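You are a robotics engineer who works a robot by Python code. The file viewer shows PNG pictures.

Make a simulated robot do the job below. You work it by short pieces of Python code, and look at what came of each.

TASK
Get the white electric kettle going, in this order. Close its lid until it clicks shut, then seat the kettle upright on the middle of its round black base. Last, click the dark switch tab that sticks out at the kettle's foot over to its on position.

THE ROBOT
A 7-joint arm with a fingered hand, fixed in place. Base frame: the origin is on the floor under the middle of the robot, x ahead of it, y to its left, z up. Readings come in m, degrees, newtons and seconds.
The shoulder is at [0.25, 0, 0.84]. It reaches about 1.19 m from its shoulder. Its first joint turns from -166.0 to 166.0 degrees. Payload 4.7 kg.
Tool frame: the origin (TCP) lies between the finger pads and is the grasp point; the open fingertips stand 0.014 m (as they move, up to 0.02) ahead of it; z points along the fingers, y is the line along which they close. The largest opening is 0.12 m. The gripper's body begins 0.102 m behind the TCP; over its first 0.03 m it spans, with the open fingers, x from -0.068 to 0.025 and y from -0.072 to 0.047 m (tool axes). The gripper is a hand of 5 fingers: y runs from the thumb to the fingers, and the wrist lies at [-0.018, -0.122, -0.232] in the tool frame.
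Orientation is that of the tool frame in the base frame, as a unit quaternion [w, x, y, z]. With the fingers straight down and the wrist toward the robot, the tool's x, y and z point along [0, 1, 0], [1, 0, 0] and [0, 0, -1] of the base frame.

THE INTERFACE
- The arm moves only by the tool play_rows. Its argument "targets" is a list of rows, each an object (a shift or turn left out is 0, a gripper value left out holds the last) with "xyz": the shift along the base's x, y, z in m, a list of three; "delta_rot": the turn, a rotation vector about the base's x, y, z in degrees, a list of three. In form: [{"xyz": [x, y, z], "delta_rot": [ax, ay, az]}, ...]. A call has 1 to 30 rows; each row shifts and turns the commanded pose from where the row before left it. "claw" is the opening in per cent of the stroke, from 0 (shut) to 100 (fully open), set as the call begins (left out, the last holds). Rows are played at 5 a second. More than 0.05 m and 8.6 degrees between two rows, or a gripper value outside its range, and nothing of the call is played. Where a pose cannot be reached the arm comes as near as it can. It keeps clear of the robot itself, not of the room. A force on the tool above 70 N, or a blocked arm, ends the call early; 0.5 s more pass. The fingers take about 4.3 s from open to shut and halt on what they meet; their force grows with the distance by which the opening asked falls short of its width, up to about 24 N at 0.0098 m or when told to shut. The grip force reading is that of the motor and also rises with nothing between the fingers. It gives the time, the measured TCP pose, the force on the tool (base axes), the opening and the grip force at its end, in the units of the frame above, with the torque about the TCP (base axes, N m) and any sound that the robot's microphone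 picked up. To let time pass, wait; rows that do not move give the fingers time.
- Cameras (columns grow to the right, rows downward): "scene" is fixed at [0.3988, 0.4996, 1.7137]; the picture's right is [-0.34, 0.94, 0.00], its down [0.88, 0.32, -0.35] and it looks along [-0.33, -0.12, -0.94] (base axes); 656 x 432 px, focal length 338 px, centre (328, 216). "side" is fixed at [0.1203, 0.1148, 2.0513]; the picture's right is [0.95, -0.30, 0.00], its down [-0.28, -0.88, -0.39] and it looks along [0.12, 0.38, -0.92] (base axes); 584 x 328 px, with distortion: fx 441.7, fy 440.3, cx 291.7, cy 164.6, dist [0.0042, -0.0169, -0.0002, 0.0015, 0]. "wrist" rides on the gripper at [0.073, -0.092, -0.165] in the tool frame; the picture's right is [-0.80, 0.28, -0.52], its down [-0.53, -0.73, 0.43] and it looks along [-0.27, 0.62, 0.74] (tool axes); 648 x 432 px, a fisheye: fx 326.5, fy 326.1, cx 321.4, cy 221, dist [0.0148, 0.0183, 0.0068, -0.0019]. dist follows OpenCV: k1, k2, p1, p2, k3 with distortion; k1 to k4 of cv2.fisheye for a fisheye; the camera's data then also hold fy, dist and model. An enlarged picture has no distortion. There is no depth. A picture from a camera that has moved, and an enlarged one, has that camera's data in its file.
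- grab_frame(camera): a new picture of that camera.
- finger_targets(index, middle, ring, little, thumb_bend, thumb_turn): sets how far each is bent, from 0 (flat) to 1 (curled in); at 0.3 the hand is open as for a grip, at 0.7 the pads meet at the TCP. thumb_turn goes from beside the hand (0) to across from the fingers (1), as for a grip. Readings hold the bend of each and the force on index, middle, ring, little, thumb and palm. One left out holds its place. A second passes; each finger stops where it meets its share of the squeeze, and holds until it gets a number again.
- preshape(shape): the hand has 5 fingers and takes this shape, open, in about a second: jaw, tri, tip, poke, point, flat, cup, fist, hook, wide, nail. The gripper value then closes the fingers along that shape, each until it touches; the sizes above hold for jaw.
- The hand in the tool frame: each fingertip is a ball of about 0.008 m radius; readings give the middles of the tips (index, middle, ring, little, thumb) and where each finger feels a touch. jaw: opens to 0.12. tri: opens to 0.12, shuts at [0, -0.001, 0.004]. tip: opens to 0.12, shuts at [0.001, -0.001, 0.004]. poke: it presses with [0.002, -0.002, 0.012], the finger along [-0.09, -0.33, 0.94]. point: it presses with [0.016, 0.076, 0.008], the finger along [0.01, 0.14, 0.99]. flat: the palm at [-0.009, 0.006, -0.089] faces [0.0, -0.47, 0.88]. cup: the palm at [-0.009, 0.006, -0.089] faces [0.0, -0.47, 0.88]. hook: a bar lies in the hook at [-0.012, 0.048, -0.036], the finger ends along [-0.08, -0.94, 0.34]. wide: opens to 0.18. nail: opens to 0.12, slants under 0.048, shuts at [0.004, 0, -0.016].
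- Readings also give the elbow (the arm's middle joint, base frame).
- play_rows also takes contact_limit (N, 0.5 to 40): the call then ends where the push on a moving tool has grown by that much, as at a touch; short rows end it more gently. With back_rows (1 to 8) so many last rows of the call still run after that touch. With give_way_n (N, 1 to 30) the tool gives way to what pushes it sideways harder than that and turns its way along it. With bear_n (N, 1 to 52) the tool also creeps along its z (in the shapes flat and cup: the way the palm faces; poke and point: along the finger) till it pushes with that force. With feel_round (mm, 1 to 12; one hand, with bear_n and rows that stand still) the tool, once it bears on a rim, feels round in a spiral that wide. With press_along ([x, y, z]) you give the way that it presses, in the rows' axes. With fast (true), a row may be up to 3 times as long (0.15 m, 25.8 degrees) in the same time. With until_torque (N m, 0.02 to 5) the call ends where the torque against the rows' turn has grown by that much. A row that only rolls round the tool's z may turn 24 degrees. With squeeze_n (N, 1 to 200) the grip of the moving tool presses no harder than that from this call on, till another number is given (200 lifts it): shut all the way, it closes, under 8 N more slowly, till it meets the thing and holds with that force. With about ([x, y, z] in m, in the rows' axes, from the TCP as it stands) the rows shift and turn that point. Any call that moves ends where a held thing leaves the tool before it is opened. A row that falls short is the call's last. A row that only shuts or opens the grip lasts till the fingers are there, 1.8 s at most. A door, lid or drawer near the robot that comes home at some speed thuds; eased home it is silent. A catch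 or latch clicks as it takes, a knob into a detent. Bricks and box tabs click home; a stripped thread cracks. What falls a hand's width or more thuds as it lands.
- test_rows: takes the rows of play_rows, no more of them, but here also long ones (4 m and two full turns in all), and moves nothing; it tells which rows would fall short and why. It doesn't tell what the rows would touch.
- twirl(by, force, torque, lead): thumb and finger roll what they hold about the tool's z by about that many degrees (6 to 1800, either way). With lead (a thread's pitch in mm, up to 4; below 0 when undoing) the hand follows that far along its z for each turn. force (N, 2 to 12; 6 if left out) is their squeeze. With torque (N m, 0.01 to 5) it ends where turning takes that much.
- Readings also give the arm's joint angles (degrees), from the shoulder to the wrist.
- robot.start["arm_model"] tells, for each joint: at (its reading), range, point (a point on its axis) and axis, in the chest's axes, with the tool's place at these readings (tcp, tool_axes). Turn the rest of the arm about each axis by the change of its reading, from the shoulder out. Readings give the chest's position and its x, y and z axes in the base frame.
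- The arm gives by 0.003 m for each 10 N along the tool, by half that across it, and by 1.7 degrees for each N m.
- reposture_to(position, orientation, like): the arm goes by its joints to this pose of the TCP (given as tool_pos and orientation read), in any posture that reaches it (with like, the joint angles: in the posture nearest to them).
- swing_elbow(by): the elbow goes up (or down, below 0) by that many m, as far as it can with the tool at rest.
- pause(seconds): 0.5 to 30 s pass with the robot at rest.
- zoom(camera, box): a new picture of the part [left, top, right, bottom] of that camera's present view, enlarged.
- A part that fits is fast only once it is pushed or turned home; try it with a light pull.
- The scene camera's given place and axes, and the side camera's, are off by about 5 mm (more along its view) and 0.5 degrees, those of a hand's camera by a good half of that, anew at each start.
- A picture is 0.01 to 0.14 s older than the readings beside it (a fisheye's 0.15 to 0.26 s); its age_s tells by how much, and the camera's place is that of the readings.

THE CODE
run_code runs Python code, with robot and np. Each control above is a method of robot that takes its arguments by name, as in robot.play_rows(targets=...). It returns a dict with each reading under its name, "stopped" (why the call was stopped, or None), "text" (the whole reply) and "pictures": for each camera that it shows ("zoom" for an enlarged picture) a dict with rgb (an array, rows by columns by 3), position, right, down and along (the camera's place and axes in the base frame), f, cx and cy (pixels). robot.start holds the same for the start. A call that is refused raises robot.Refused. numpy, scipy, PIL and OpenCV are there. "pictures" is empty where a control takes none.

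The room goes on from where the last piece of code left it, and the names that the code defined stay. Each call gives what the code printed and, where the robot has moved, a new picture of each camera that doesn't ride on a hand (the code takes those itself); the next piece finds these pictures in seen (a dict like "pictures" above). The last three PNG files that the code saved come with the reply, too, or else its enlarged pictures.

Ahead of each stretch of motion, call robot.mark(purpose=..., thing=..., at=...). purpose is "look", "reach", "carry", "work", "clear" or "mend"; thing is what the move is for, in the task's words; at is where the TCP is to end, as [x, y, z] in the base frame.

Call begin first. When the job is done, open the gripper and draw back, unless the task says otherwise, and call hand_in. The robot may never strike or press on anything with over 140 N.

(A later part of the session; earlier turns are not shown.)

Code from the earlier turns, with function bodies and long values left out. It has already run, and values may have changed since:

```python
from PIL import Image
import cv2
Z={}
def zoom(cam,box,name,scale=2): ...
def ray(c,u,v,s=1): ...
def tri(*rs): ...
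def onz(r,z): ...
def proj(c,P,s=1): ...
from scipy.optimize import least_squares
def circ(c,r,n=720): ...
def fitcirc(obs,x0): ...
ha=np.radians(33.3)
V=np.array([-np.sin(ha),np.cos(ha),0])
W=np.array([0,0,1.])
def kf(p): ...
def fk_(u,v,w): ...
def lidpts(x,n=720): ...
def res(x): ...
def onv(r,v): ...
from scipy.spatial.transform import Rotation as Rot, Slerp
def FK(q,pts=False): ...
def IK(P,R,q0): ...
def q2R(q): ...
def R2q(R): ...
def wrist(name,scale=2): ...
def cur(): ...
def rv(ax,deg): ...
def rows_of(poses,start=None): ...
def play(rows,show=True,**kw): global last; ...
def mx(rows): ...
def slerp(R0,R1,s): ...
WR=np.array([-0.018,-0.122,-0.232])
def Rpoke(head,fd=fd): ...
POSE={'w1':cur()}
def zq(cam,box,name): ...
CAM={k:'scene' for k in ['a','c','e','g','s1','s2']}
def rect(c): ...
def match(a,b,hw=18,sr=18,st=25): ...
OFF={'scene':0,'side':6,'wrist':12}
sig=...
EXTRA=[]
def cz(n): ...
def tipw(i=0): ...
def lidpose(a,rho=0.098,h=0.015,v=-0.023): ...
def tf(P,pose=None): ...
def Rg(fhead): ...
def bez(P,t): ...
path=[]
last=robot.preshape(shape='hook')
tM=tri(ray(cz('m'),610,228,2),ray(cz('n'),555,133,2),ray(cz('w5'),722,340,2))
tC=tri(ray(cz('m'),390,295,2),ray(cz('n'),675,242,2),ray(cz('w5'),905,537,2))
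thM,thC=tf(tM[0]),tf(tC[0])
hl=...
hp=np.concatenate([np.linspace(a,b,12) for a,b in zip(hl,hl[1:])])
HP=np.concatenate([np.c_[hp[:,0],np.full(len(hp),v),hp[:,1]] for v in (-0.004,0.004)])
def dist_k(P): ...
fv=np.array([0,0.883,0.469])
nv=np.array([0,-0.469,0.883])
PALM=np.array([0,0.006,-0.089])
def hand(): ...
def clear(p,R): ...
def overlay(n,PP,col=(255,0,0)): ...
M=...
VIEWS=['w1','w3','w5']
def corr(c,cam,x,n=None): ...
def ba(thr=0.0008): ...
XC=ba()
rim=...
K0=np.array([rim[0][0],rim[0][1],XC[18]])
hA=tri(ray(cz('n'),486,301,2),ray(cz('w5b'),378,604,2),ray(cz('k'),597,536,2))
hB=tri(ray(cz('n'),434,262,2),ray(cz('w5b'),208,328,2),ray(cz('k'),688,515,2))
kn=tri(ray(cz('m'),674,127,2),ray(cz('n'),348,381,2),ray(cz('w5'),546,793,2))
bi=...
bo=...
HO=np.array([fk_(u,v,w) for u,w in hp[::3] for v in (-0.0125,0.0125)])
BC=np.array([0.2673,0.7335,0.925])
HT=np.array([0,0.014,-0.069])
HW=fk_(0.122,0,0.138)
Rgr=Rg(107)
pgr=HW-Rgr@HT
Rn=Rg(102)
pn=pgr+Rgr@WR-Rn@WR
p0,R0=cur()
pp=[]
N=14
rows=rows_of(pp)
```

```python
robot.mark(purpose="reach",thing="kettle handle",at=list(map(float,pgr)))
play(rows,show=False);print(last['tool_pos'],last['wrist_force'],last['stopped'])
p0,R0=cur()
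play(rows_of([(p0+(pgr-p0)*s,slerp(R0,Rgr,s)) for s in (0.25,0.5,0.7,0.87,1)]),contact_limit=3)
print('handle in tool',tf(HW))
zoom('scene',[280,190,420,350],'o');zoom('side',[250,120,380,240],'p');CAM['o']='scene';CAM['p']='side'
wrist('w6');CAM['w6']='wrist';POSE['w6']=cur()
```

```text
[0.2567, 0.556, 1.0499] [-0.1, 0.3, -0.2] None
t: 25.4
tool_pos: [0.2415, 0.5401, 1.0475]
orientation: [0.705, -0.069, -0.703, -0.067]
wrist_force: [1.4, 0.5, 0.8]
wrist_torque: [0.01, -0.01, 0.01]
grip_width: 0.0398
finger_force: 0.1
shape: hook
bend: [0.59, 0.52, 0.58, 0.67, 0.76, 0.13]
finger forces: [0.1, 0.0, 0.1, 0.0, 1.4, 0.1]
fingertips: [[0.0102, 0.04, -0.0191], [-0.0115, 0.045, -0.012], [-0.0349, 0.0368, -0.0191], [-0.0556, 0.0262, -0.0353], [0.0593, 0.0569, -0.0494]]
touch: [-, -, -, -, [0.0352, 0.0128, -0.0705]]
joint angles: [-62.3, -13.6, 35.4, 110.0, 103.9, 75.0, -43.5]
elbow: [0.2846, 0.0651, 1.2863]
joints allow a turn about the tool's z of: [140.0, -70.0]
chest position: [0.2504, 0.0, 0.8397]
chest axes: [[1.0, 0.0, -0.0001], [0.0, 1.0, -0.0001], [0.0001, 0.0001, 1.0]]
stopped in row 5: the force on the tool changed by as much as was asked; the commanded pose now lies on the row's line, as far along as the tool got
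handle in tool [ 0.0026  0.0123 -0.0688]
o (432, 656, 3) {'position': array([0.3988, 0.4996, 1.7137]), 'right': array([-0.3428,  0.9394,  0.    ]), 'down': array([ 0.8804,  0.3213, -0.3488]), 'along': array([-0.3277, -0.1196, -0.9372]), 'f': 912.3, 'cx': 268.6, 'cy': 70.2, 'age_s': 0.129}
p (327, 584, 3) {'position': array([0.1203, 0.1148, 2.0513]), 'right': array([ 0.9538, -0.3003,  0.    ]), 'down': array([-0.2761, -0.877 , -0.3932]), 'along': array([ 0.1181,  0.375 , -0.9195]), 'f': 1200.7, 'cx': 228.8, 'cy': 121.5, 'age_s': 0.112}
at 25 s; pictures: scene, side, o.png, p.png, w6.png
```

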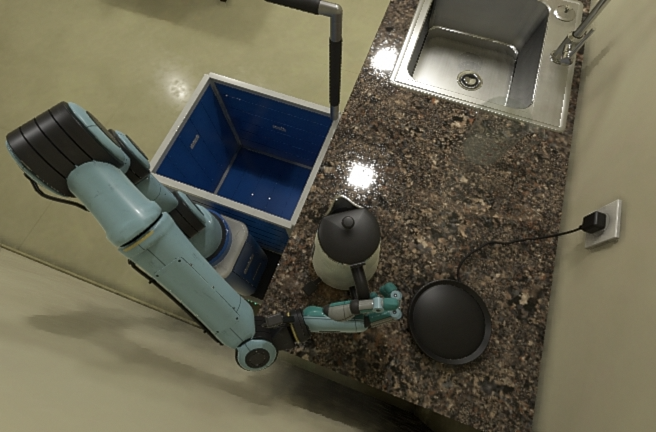

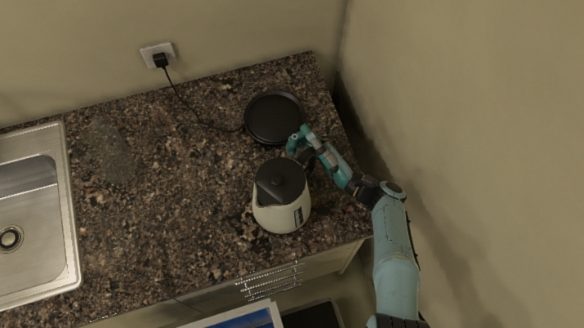

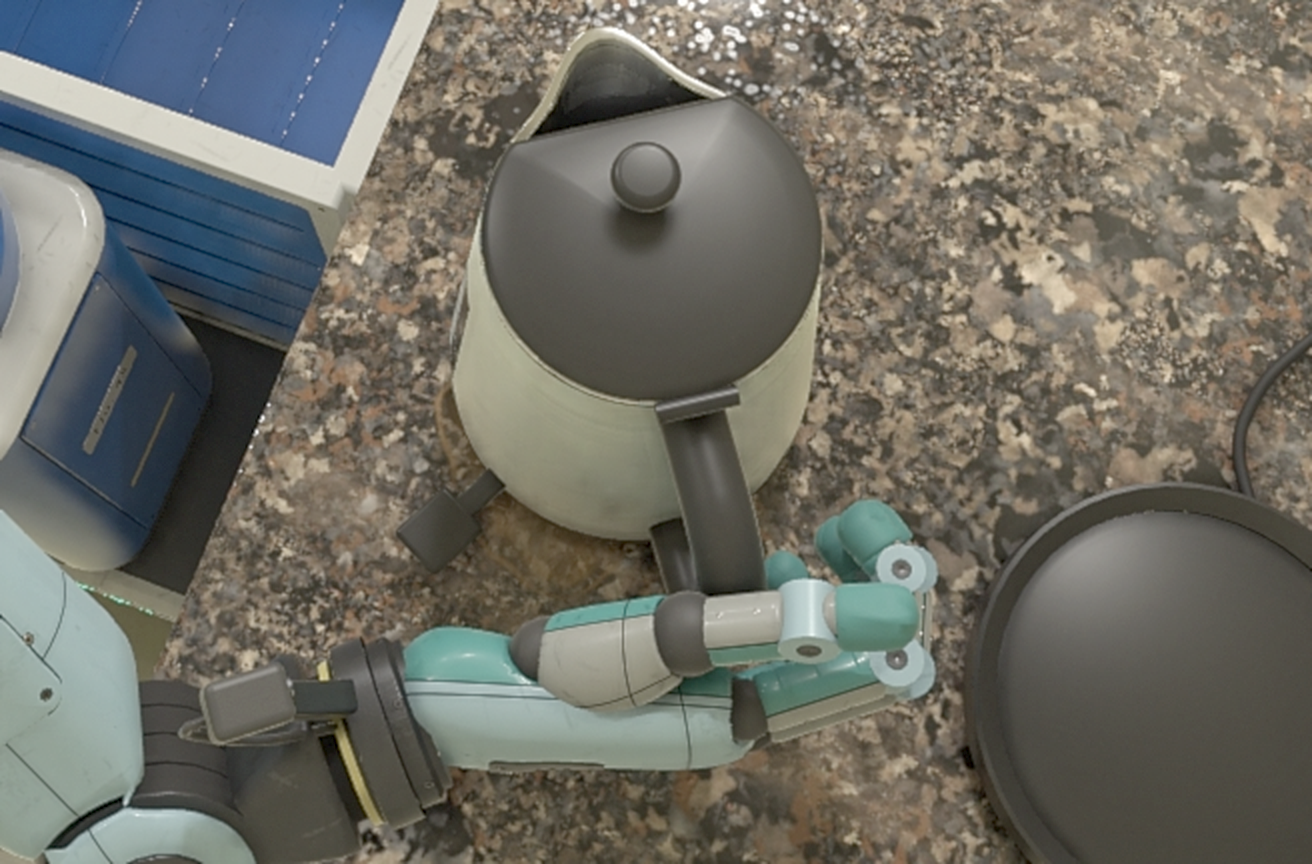

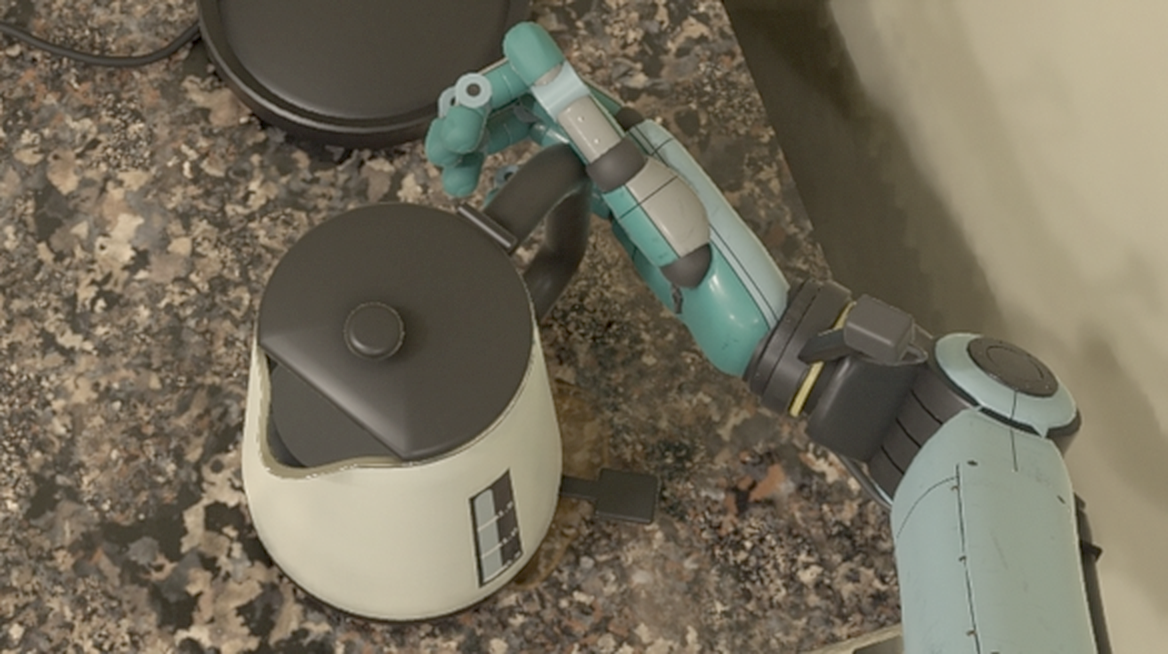

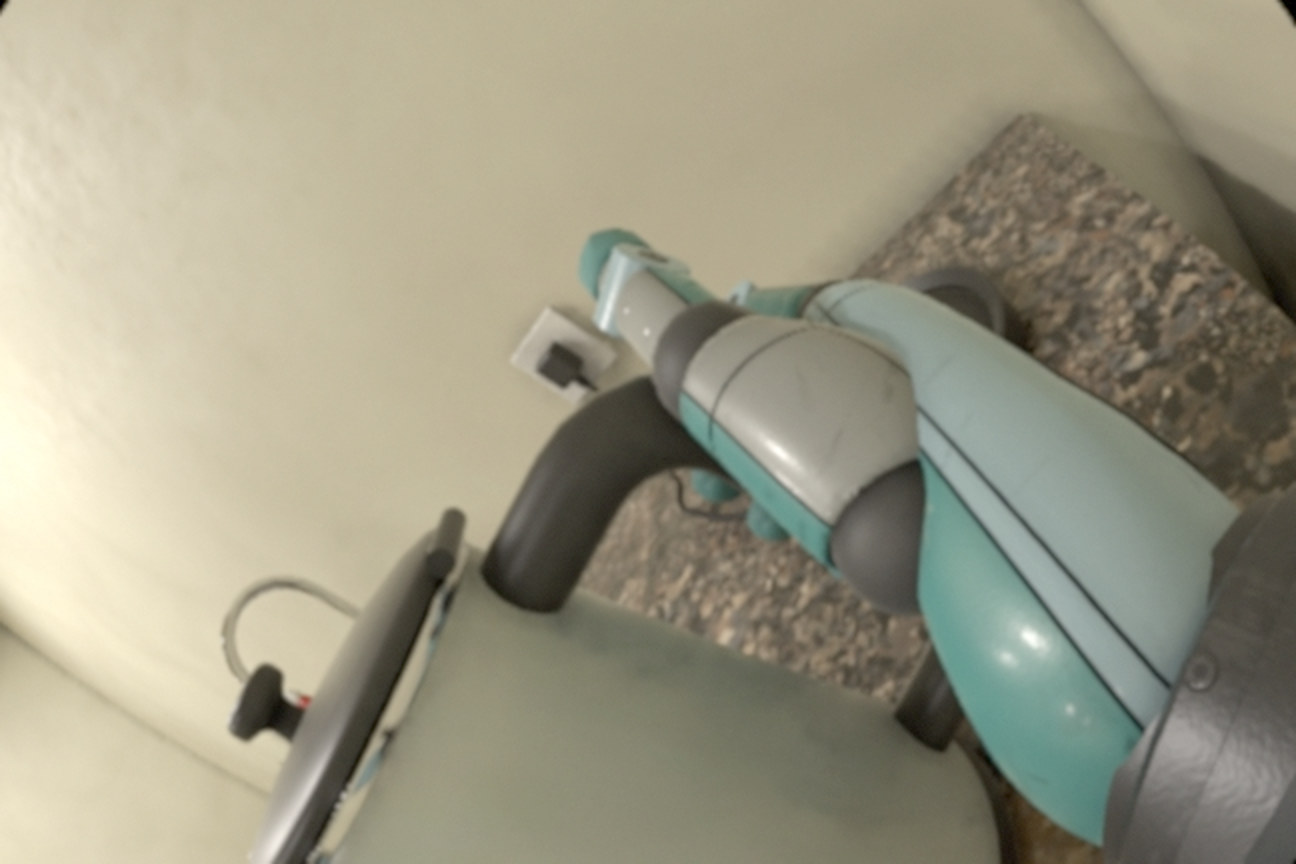

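```python
play([{'xyz':[0,0,0.002]},{'xyz':[0,0,0.002]}]+[{'xyz':[0,0,0]}]*10,claw=0)
def look(tag,sb=[280,190,420,350],db=[240,120,370,240]):
    for cam,box,n in (('scene',sb,tag+'s'),('side',db,tag+'d')):
        z=zq(cam,box,n);CAM[n]=cam
        im=Image.fromarray(z['rgb']); im=im.resize((im.width*2,im.height*2),Image.LANCZOS)
        Image.fromarray(((np.array(im)/255.)**0.65*255).astype(np.uint8)).save(n+'.png')
    wrist(tag+'w');CAM[tag+'w']='wrist';POSE[tag]=cur()
look('q')
```

```text
t: 28.5
tool_pos: [0.2411, 0.54, 1.0535]
orientation: [0.707, -0.066, -0.701, -0.07]
wrist_force: [-2.5, 0.5, 1.6]
mean force: [-1.77, 0.25, 1.16]
wrist_torque: [0.23, 0.18, 0.0]
grip_width: 0.0088
finger_force: 24.3
shape: hook
bend: [0.89, 0.92, 0.91, 0.84, 0.75, 0.13]
finger forces: [6.5, 5.3, 3.3, 5.2, 11.6, 0.0]
fingertips: [[0.0091, 0.0036, -0.0519], [-0.0118, 0.0006, -0.055], [-0.0318, -0.002, -0.0601], [-0.0533, 0.0013, -0.0569], [0.0597, 0.0573, -0.0498]]
touch: [[0.0077, 0.0056, -0.0582], [-0.0101, 0.0044, -0.0599], [-0.0328, 0.0035, -0.0642], [-0.0566, 0.0245, -0.0763], [0.0312, 0.0065, -0.0747]]
joint angles: [-62.6, -13.8, 35.3, 110.0, 104.5, 75.0, -43.4]
elbow: [0.2817, 0.0626, 1.2872]
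joints allow a turn about the tool's z of: [140.0, -70.0]
chest position: [0.2503, 0.0, 0.8397]
chest axes: [[1.0, 0.0001, 0.0], [-0.0001, 1.0, -0.0001], [0.0, 0.0001, 1.0]]
at 28 s; pictures: scene, side, qs.png, qd.png, qw.png
```

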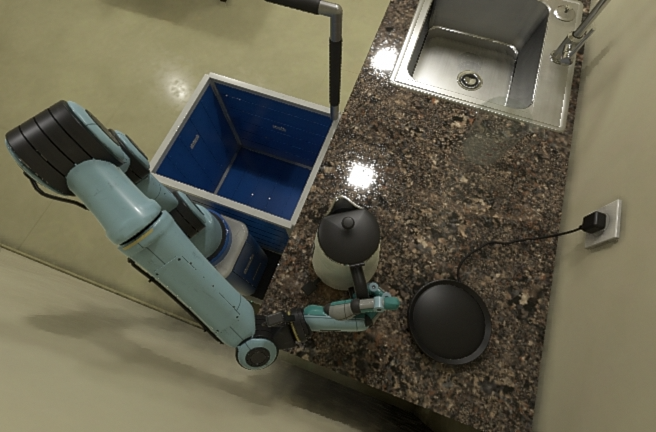

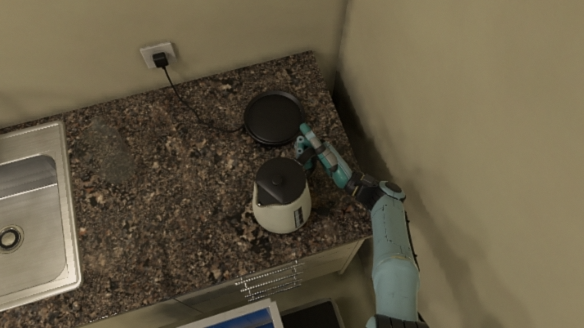

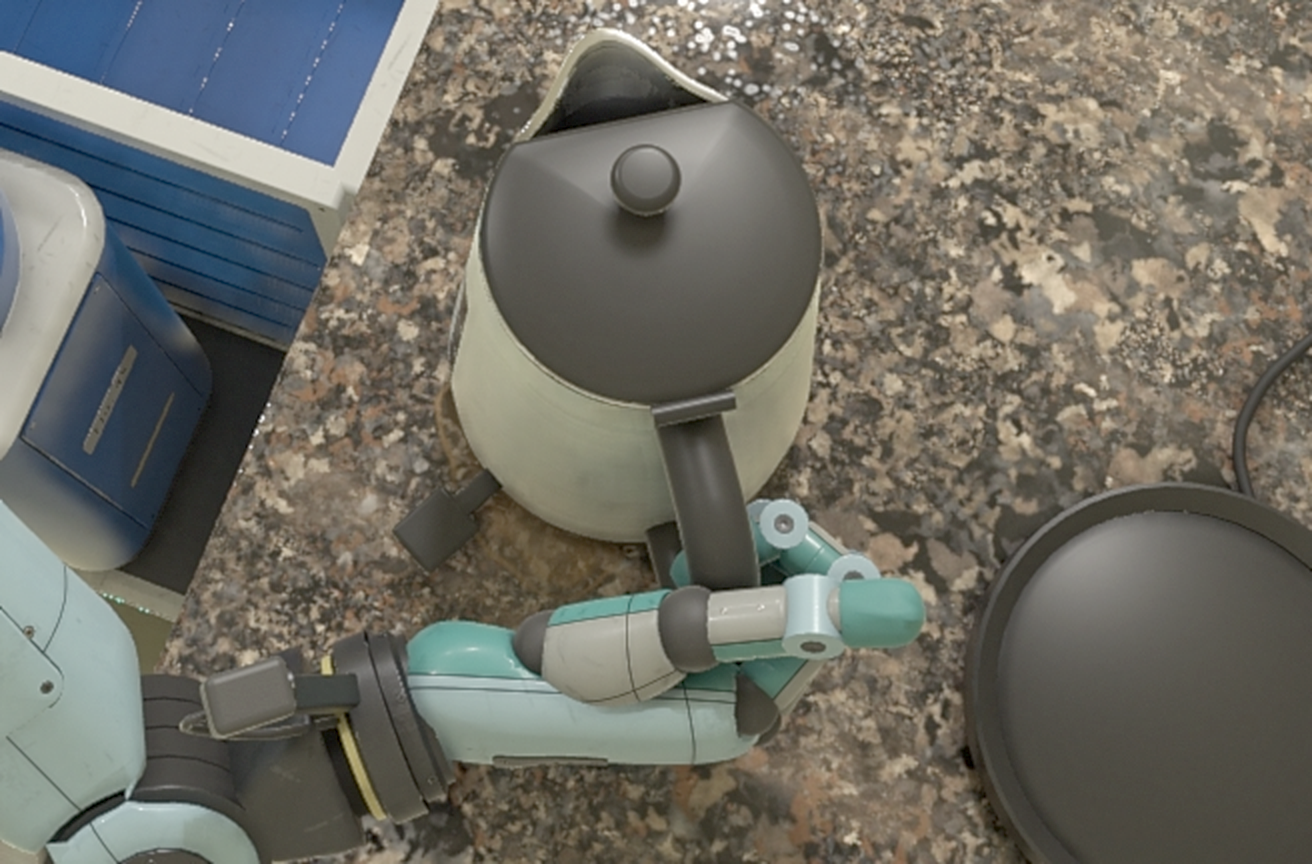

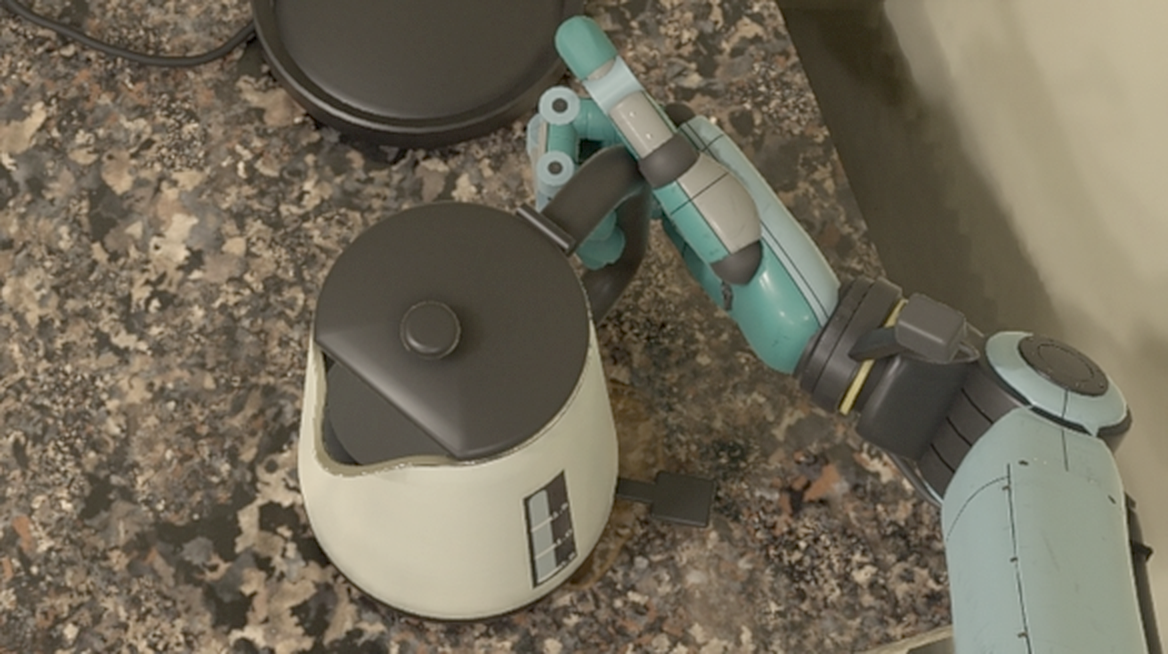

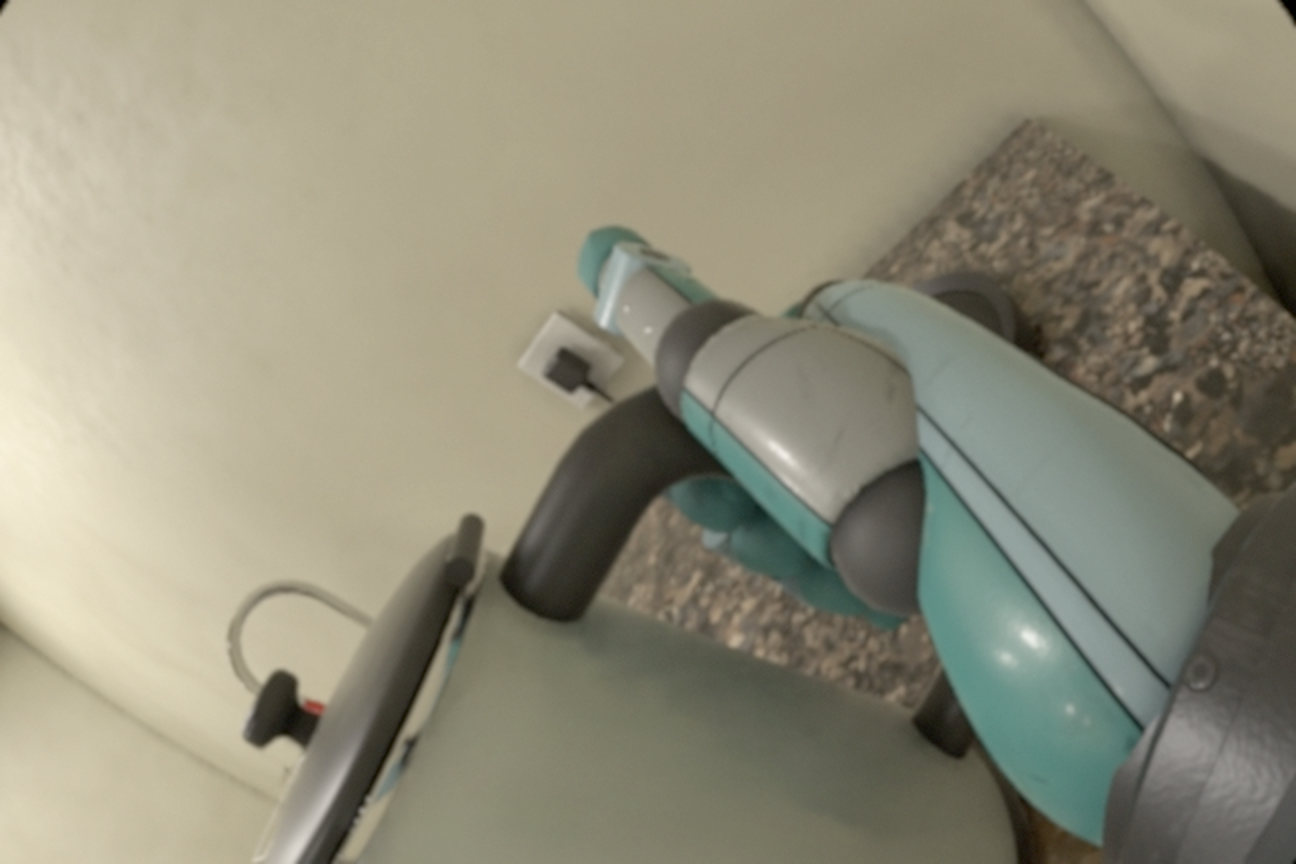

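```python
robot.mark(purpose="carry",thing="kettle",at=[0.325,0.776,1.07])
p0,R0=cur();Hh=p0+R0@HT
pp=[]
for s in np.linspace(0,1,7)[1:]:
    R=rv(V,5*s)@R0; pp.append((Hh+W*0.024*s-R@HT,R))
play(rows_of(pp)+[{'xyz':[0,0,0]}]*2)
look('r')
```

```text
t: 30.7
tool_pos: [0.2431, 0.5391, 1.0826]
orientation: [0.729, -0.088, -0.677, -0.053]
wrist_force: [-0.7, -0.2, -13.9]
mean force: [-0.11, -0.18, -13.97]
wrist_torque: [1.21, -0.02, 0.02]
grip_width: 0.0052
finger_force: 23.9
shape: hook
bend: [0.92, 0.96, 0.96, 0.85, 0.75, 0.13]
finger forces: [18.0, 11.3, 3.1, 23.8, 8.0, 0.0]
fingertips: [[0.0074, -0.0025, -0.0556], [-0.0122, -0.006, -0.0608], [-0.0314, -0.0087, -0.068], [-0.0528, 0.0026, -0.0597], [0.0597, 0.0573, -0.0498]]
touch: [[0.0102, -0.0012, -0.0601], [-0.0105, -0.0018, -0.0654], [-0.0315, -0.0021, -0.0702], [-0.0577, 0.0232, -0.0822], [0.0292, 0.0011, -0.0759]]
joint angles: [-62.5, -14.7, 33.3, 110.2, 104.6, 74.5, -36.0]
elbow: [0.2784, 0.0504, 1.2939]
joints allow a turn about the tool's z of: [130.0, -80.0]
chest position: [0.2505, 0.0002, 0.8397]
chest axes: [[1.0, 0.0, -0.0002], [0.0, 1.0, -0.0003], [0.0002, 0.0003, 1.0]]
at 31 s; pictures: scene, side, rs.png, rd.png, rw.png
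```

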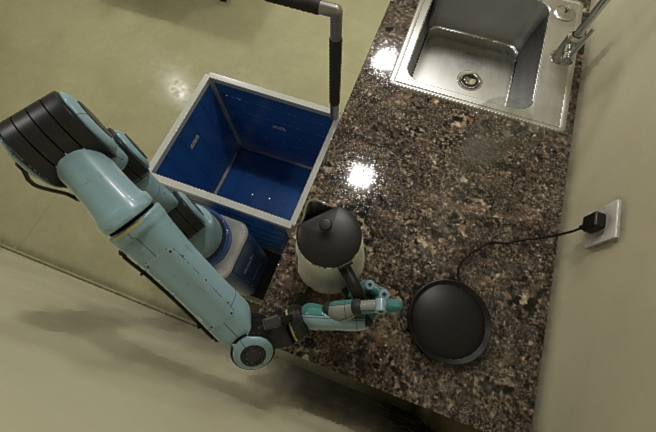

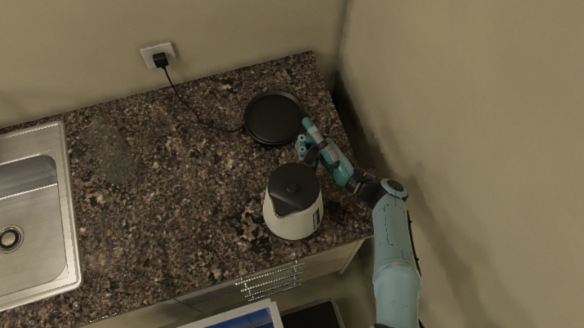

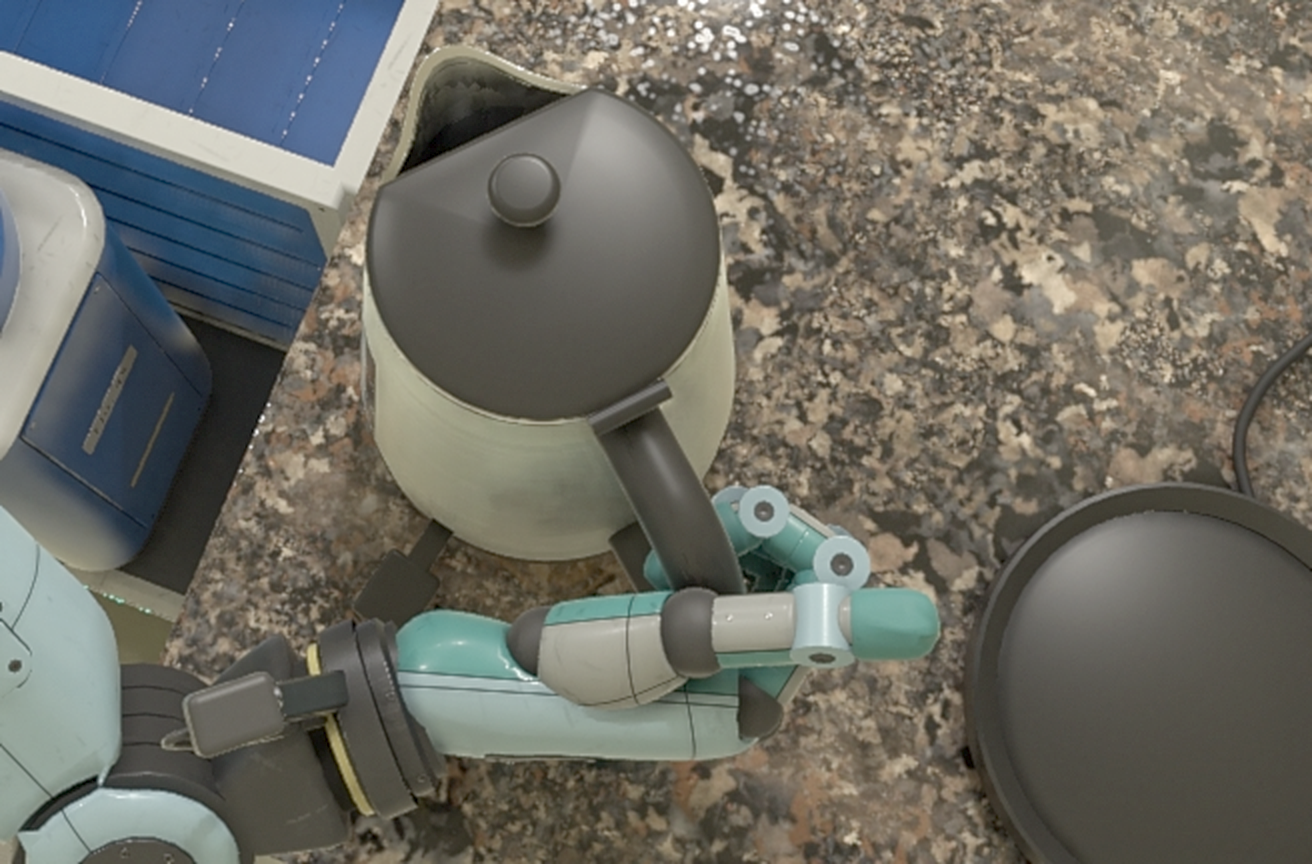

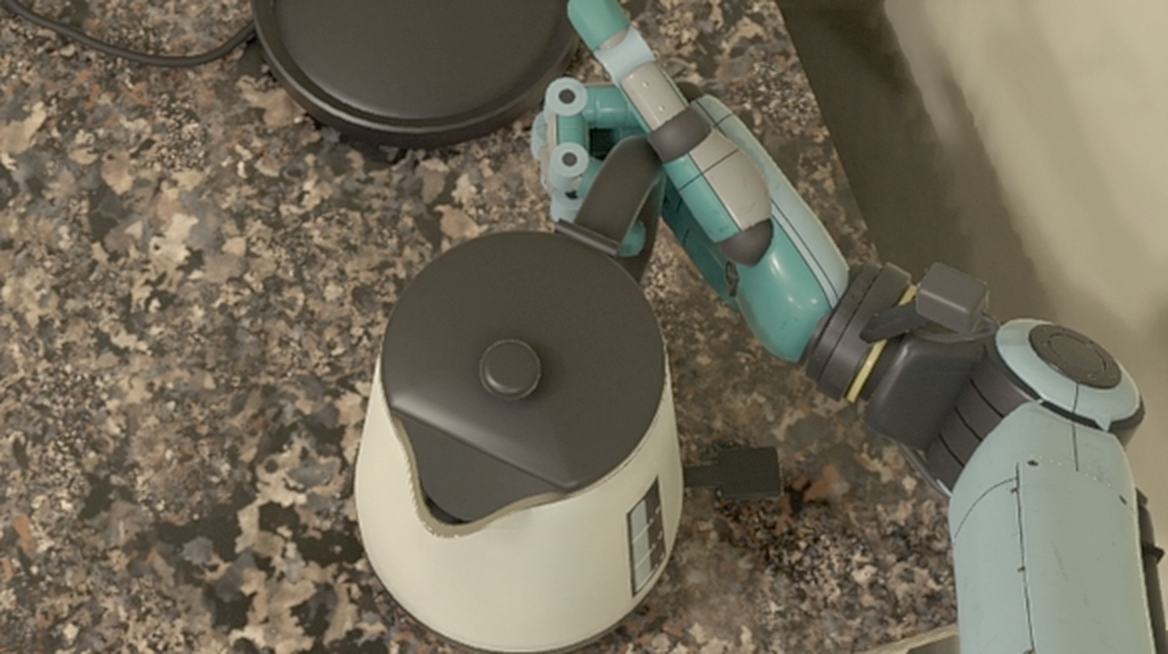

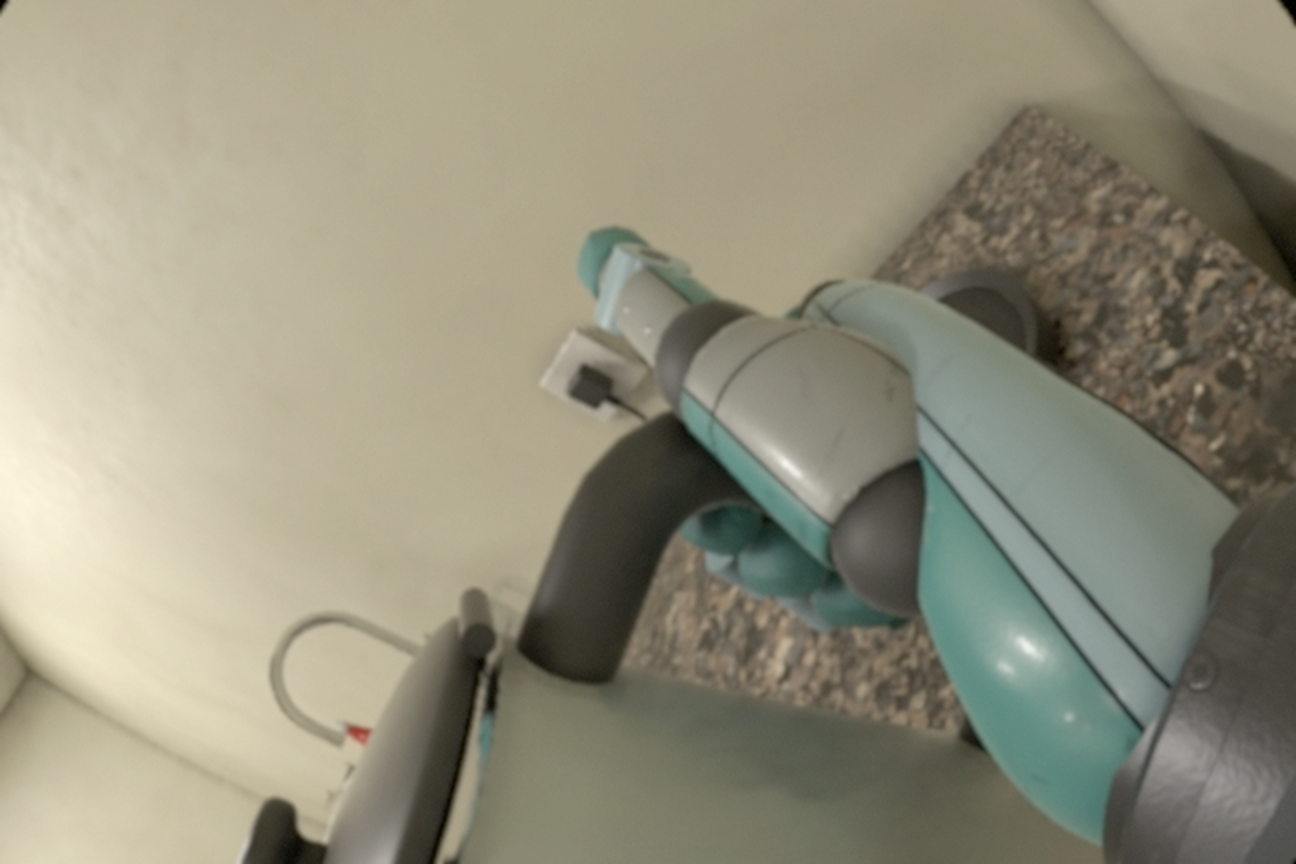

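```python
ref={'knob':((646,172),(373,327)),'hn':((657,413),(512,245)),'hf':((738,393),(461,208)),'ln':((513,143),(406,461)),'lf':((733,97),(258,340)),'sp':((598,28),(283,472)),'t4':((398,532),(653,523)),'t3':((437,575),(660,476)),'t2':((444,487),(594,514)),'t1':((481,527),(601,467))}
MP={}
for k,(a,b) in ref.items():
    t=tri(ray(cz('o'),*a,2),ray(cz('p'),*b,2));MP[k]=kf(t[0]);print(k,MP[k],t[1])
def kpose(obs,x0):
    def res(x):
        R=Rot.from_rotvec(x[3:]).as_matrix()
        return np.concatenate([proj(cz(n),x[:3]+R@MP[k],2)[0]-uv for n,d in obs.items() for k,uv in d.items()])
    s=least_squares(res,x0,x_scale=[.01]*3+[.1]*3,loss='soft_l1',f_scale=2);R=Rot.from_rotvec(s.x[3:]).as_matrix()
    print('foot',s.x[:3],'up',R[:,2],'tilt',np.degrees(np.arccos(R[2,2])).round(1),'handle heading',np.degrees(np.arctan2(R[1,0],R[0,0])).round(1),'rms',np.sqrt(np.mean(s.fun**2)).round(1))
    return s.x[:3],R
kp,kR=kpose({'rs':{'knob':(523,185),'hn':(594,427),'hf':(667,388),'ln':(381,188),'lf':(589,88),'sp':(443,47),'t4':(354,604),'t2':(394,549),'t1':(438,580)},
 'rd':{'knob':(510,366),'hn':(618,250),'hf':(557,224),'ln':(567,492),'lf':(390,410),'sp':(450,537),'t4':(781,494),'t3':(776,447),'t2':(720,499),'t1':(717,450)}},np.r_[K0,0,0,ha])
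print('in tool',tf(kp),cur()[1].T@kR)
```

```text
knob [-0.0133  0.0002  0.2231] [0.0001, 0.0001]
hn [ 0.0605 -0.014   0.1964] [0.0004, 0.0004]
hf [0.0601 0.0138 0.1964] [0.0004, 0.0004]
ln [-0.0428 -0.0398  0.1966] [0.0014, 0.0014]
lf [-0.0414  0.0402  0.1986] [0.0, 0.0]
sp [-0.0783 -0.0019  0.1957] [0.003, 0.003]
t4 [ 0.051  -0.1135  0.0215] [0.0009, 0.0009]
t3 [ 0.072  -0.1016  0.0213] [0.0011, 0.0011]
t2 [ 0.0368 -0.0898  0.0219] [0.0002, 0.0002]
t1 [ 0.057  -0.0783  0.0243] [0.0002, 0.0002]
foot [0.2317 0.4431 0.9329] up [ 0.0021 -0.0103  0.9999] tilt 0.6 handle heading 46.9 rms 3.0
in tool [-0.154  -0.0878 -0.0183] [[ 0.0899 -0.0198  0.9957]
 [ 0.8488  0.5246 -0.0662]
 [-0.5211  0.8511  0.064 ]]
at 31 s; pictures: none, as the robot has not moved
```

```python
p0,R0=cur();kt=tf(kp)
tgt=np.array([BC[0],BC[1],0.949]);N=20;pp=[]
for i in range(1,N+1):
    s=(1-np.cos(np.pi*i/N))/2
    R=rv(W,-40*s)@R0; f=kp+(tgt-kp)*s+W*0.02*np.sin(np.pi*s**0.7)
    pp.append((f-R@kt,R))
rows=rows_of(pp);print(mx(rows),pp[-1][0],max((p+R@WR)[0] for p,R in pp));t=robot.test_rows(targets=rows)['text'];print(t)
if t.startswith('every row'):
    robot.mark(purpose="carry",thing="kettle",at=list(map(float,pp[-1][0]-W*0.024)))
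    play(rows+[{'xyz':[0,0,0]}]*2)
    look('u',[380,250,540,400],[225,55,345,175])
```

```text
(20, np.float64(0.02182117125795337), np.float64(3.128689300804619)) [0.3378 0.7997 1.0987] 0.444415359678224
every row is in reach
fingertips at the last pose, as now bent (base frame): [[0.369, 0.756, 1.104], [0.369, 0.75, 1.084], [0.37, 0.743, 1.064], [0.37, 0.757, 1.043], [0.418, 0.797, 1.153]]
t: 36.5
tool_pos: [0.3378, 0.8012, 1.1017]
orientation: [0.667, -0.318, -0.605, -0.297]
wrist_force: [-0.4, 0.0, -14.2]
mean force: [0.18, 0.21, -13.83]
wrist_torque: [1.19, -0.68, 0.0]
grip_width: 0.0041
finger_force: 24.4
shape: hook
bend: [0.94, 0.98, 1.0, 0.86, 0.75, 0.12]
finger forces: [23.7, 14.0, 10.3, 21.5, 17.0, 1.4]
fingertips: [[0.0079, -0.0085, -0.0576], [-0.0118, -0.0097, -0.0648], [-0.0315, -0.0101, -0.076], [-0.0525, 0.0023, -0.0607], [0.0597, 0.0573, -0.0498]]
touch: [[0.0098, -0.0045, -0.0624], [-0.0108, -0.0045, -0.0671], [-0.0348, 0.0183, -0.074], [-0.0582, 0.0223, -0.0838], [0.028, -0.0009, -0.0779]]
joint angles: [-76.2, -1.8, 36.2, 86.3, 152.8, 34.7, -61.7]
elbow: [0.2887, 0.1607, 1.2606]
joints allow a turn about the tool's z of: [20.0, -170.0]
chest position: [0.2505, 0.0003, 0.8397]
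chest axes: [[1.0, 0.0, -0.0002], [0.0, 1.0, -0.0005], [0.0002, 0.0005, 1.0]]
at 36 s; pictures: scene, side, us.png, ud.png, uw.png
```

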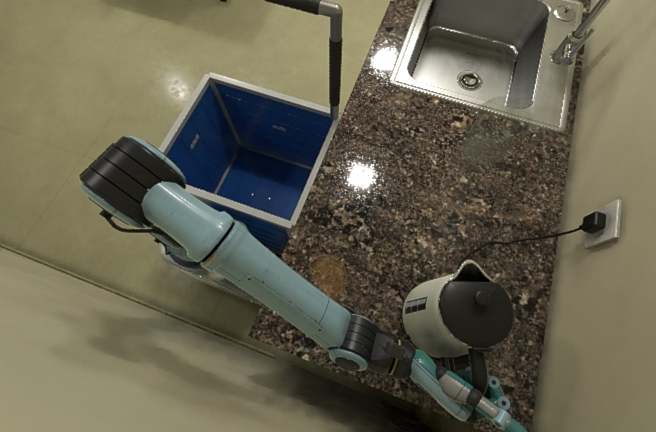

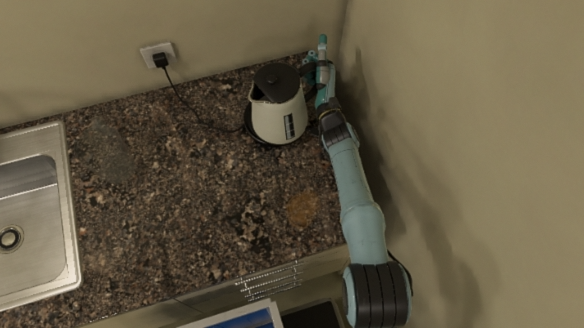

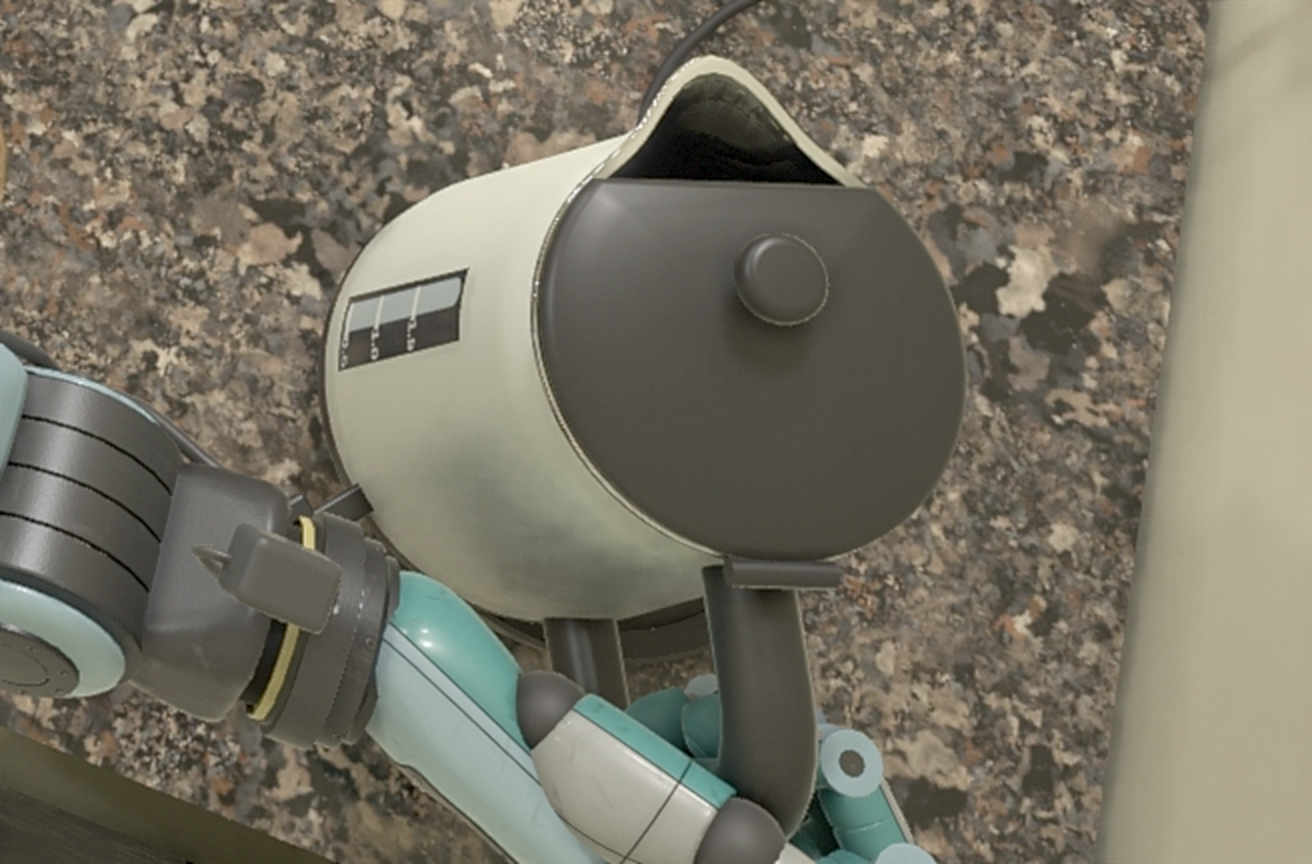

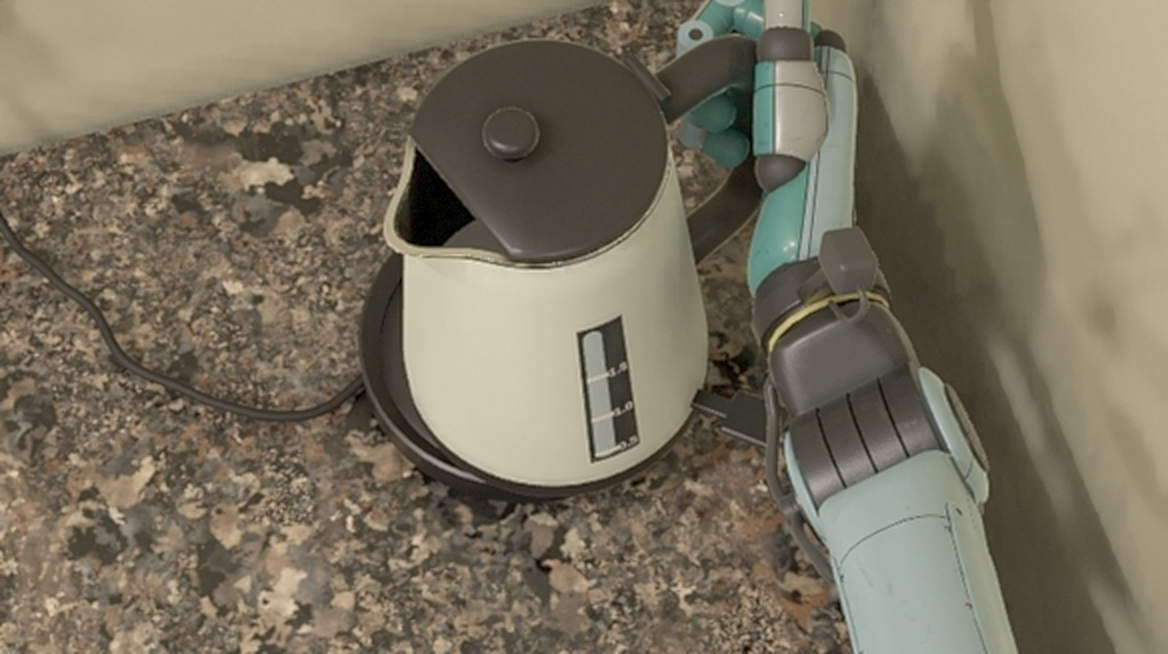

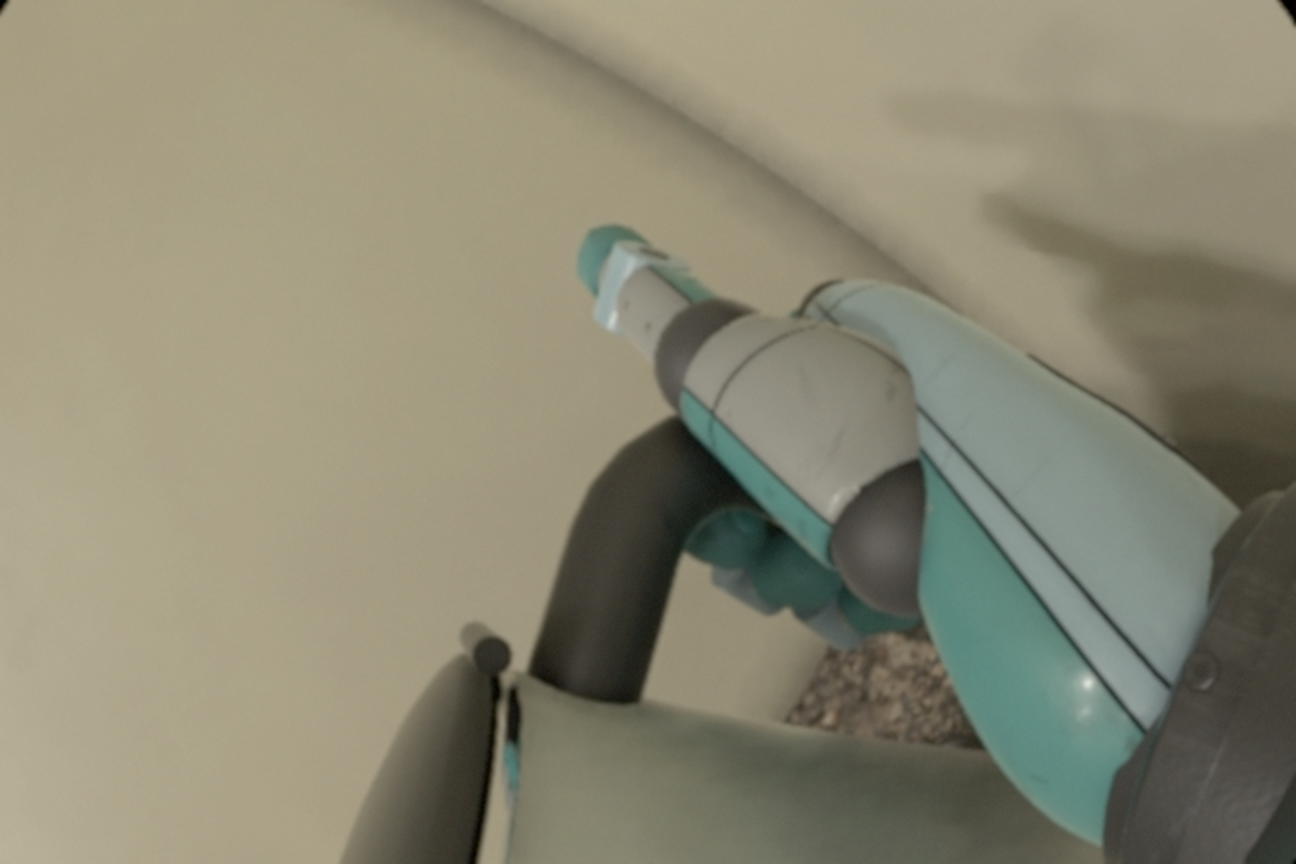

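```python
for k,a,b in [('g1',(373,280),(88,406)),('g2',(470,208),(130,372)),('g3',(503,415),(240,485)),('g4',(398,496),(205,515))]:
    t=tri(ray(cz('i'),*a,2),ray(cz('w1'),*b,2));MP[k]=kf(t[0]);print(k,MP[k],t[1])
kp,kR=kpose({'us':{'knob':(788,278),'hn':(726,573),'hf':(839,576),'ln':(594,180),'lf':(870,188),'g1':(468,268),'g2':(459,340),'g3':(339,370),'g4':(350,298)},
 'ud':{'knob':(510,129),'hn':(665,96),'hf':(628,55),'ln':(513,259),'lf':(411,133),'g1':(577,333),'g2':(622,315),'g3':(638,444),'g4':(590,463),'t2':(718,428),'t1':(738,391)}},np.r_[BC,0,0,0.2])
print('in tool',tf(kp),cur()[1].T@kR,'offset',kp-BC)
foot=(circ([0,0,0],0.0765,90)@kR.T)+kp; rimc=(circ([0,0,0.1935],0.0594,90)@kR.T)+kp
for n in ('us','ud'): overlay(n,np.r_[foot,rimc,circ([0.2671,0.7327,0.9335],0.0893,150)])
```

```text
g1 [-0.0245 -0.0609  0.1418] [0.0004, 0.0004]
g2 [-0.0032 -0.0661  0.1425] [0.0003, 0.0003]
g3 [-0.0046 -0.0786  0.0383] [0.0001, 0.0001]
g4 [-0.0292 -0.072   0.0351] [0.0006, 0.0006]
foot [0.2754 0.7031 0.9496] up [-0.0196  0.0138  0.9997] tilt 1.4 handle heading 18.9 rms 2.2
in tool [-0.156  -0.0998 -0.0483] [[ 0.0971 -0.0598  0.9935]
 [ 0.9389  0.3366 -0.0715]
 [-0.3301  0.9398  0.0888]] offset [ 0.0081 -0.0304  0.0246]
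at 36 s; pictures: uso.png, udo.png
```

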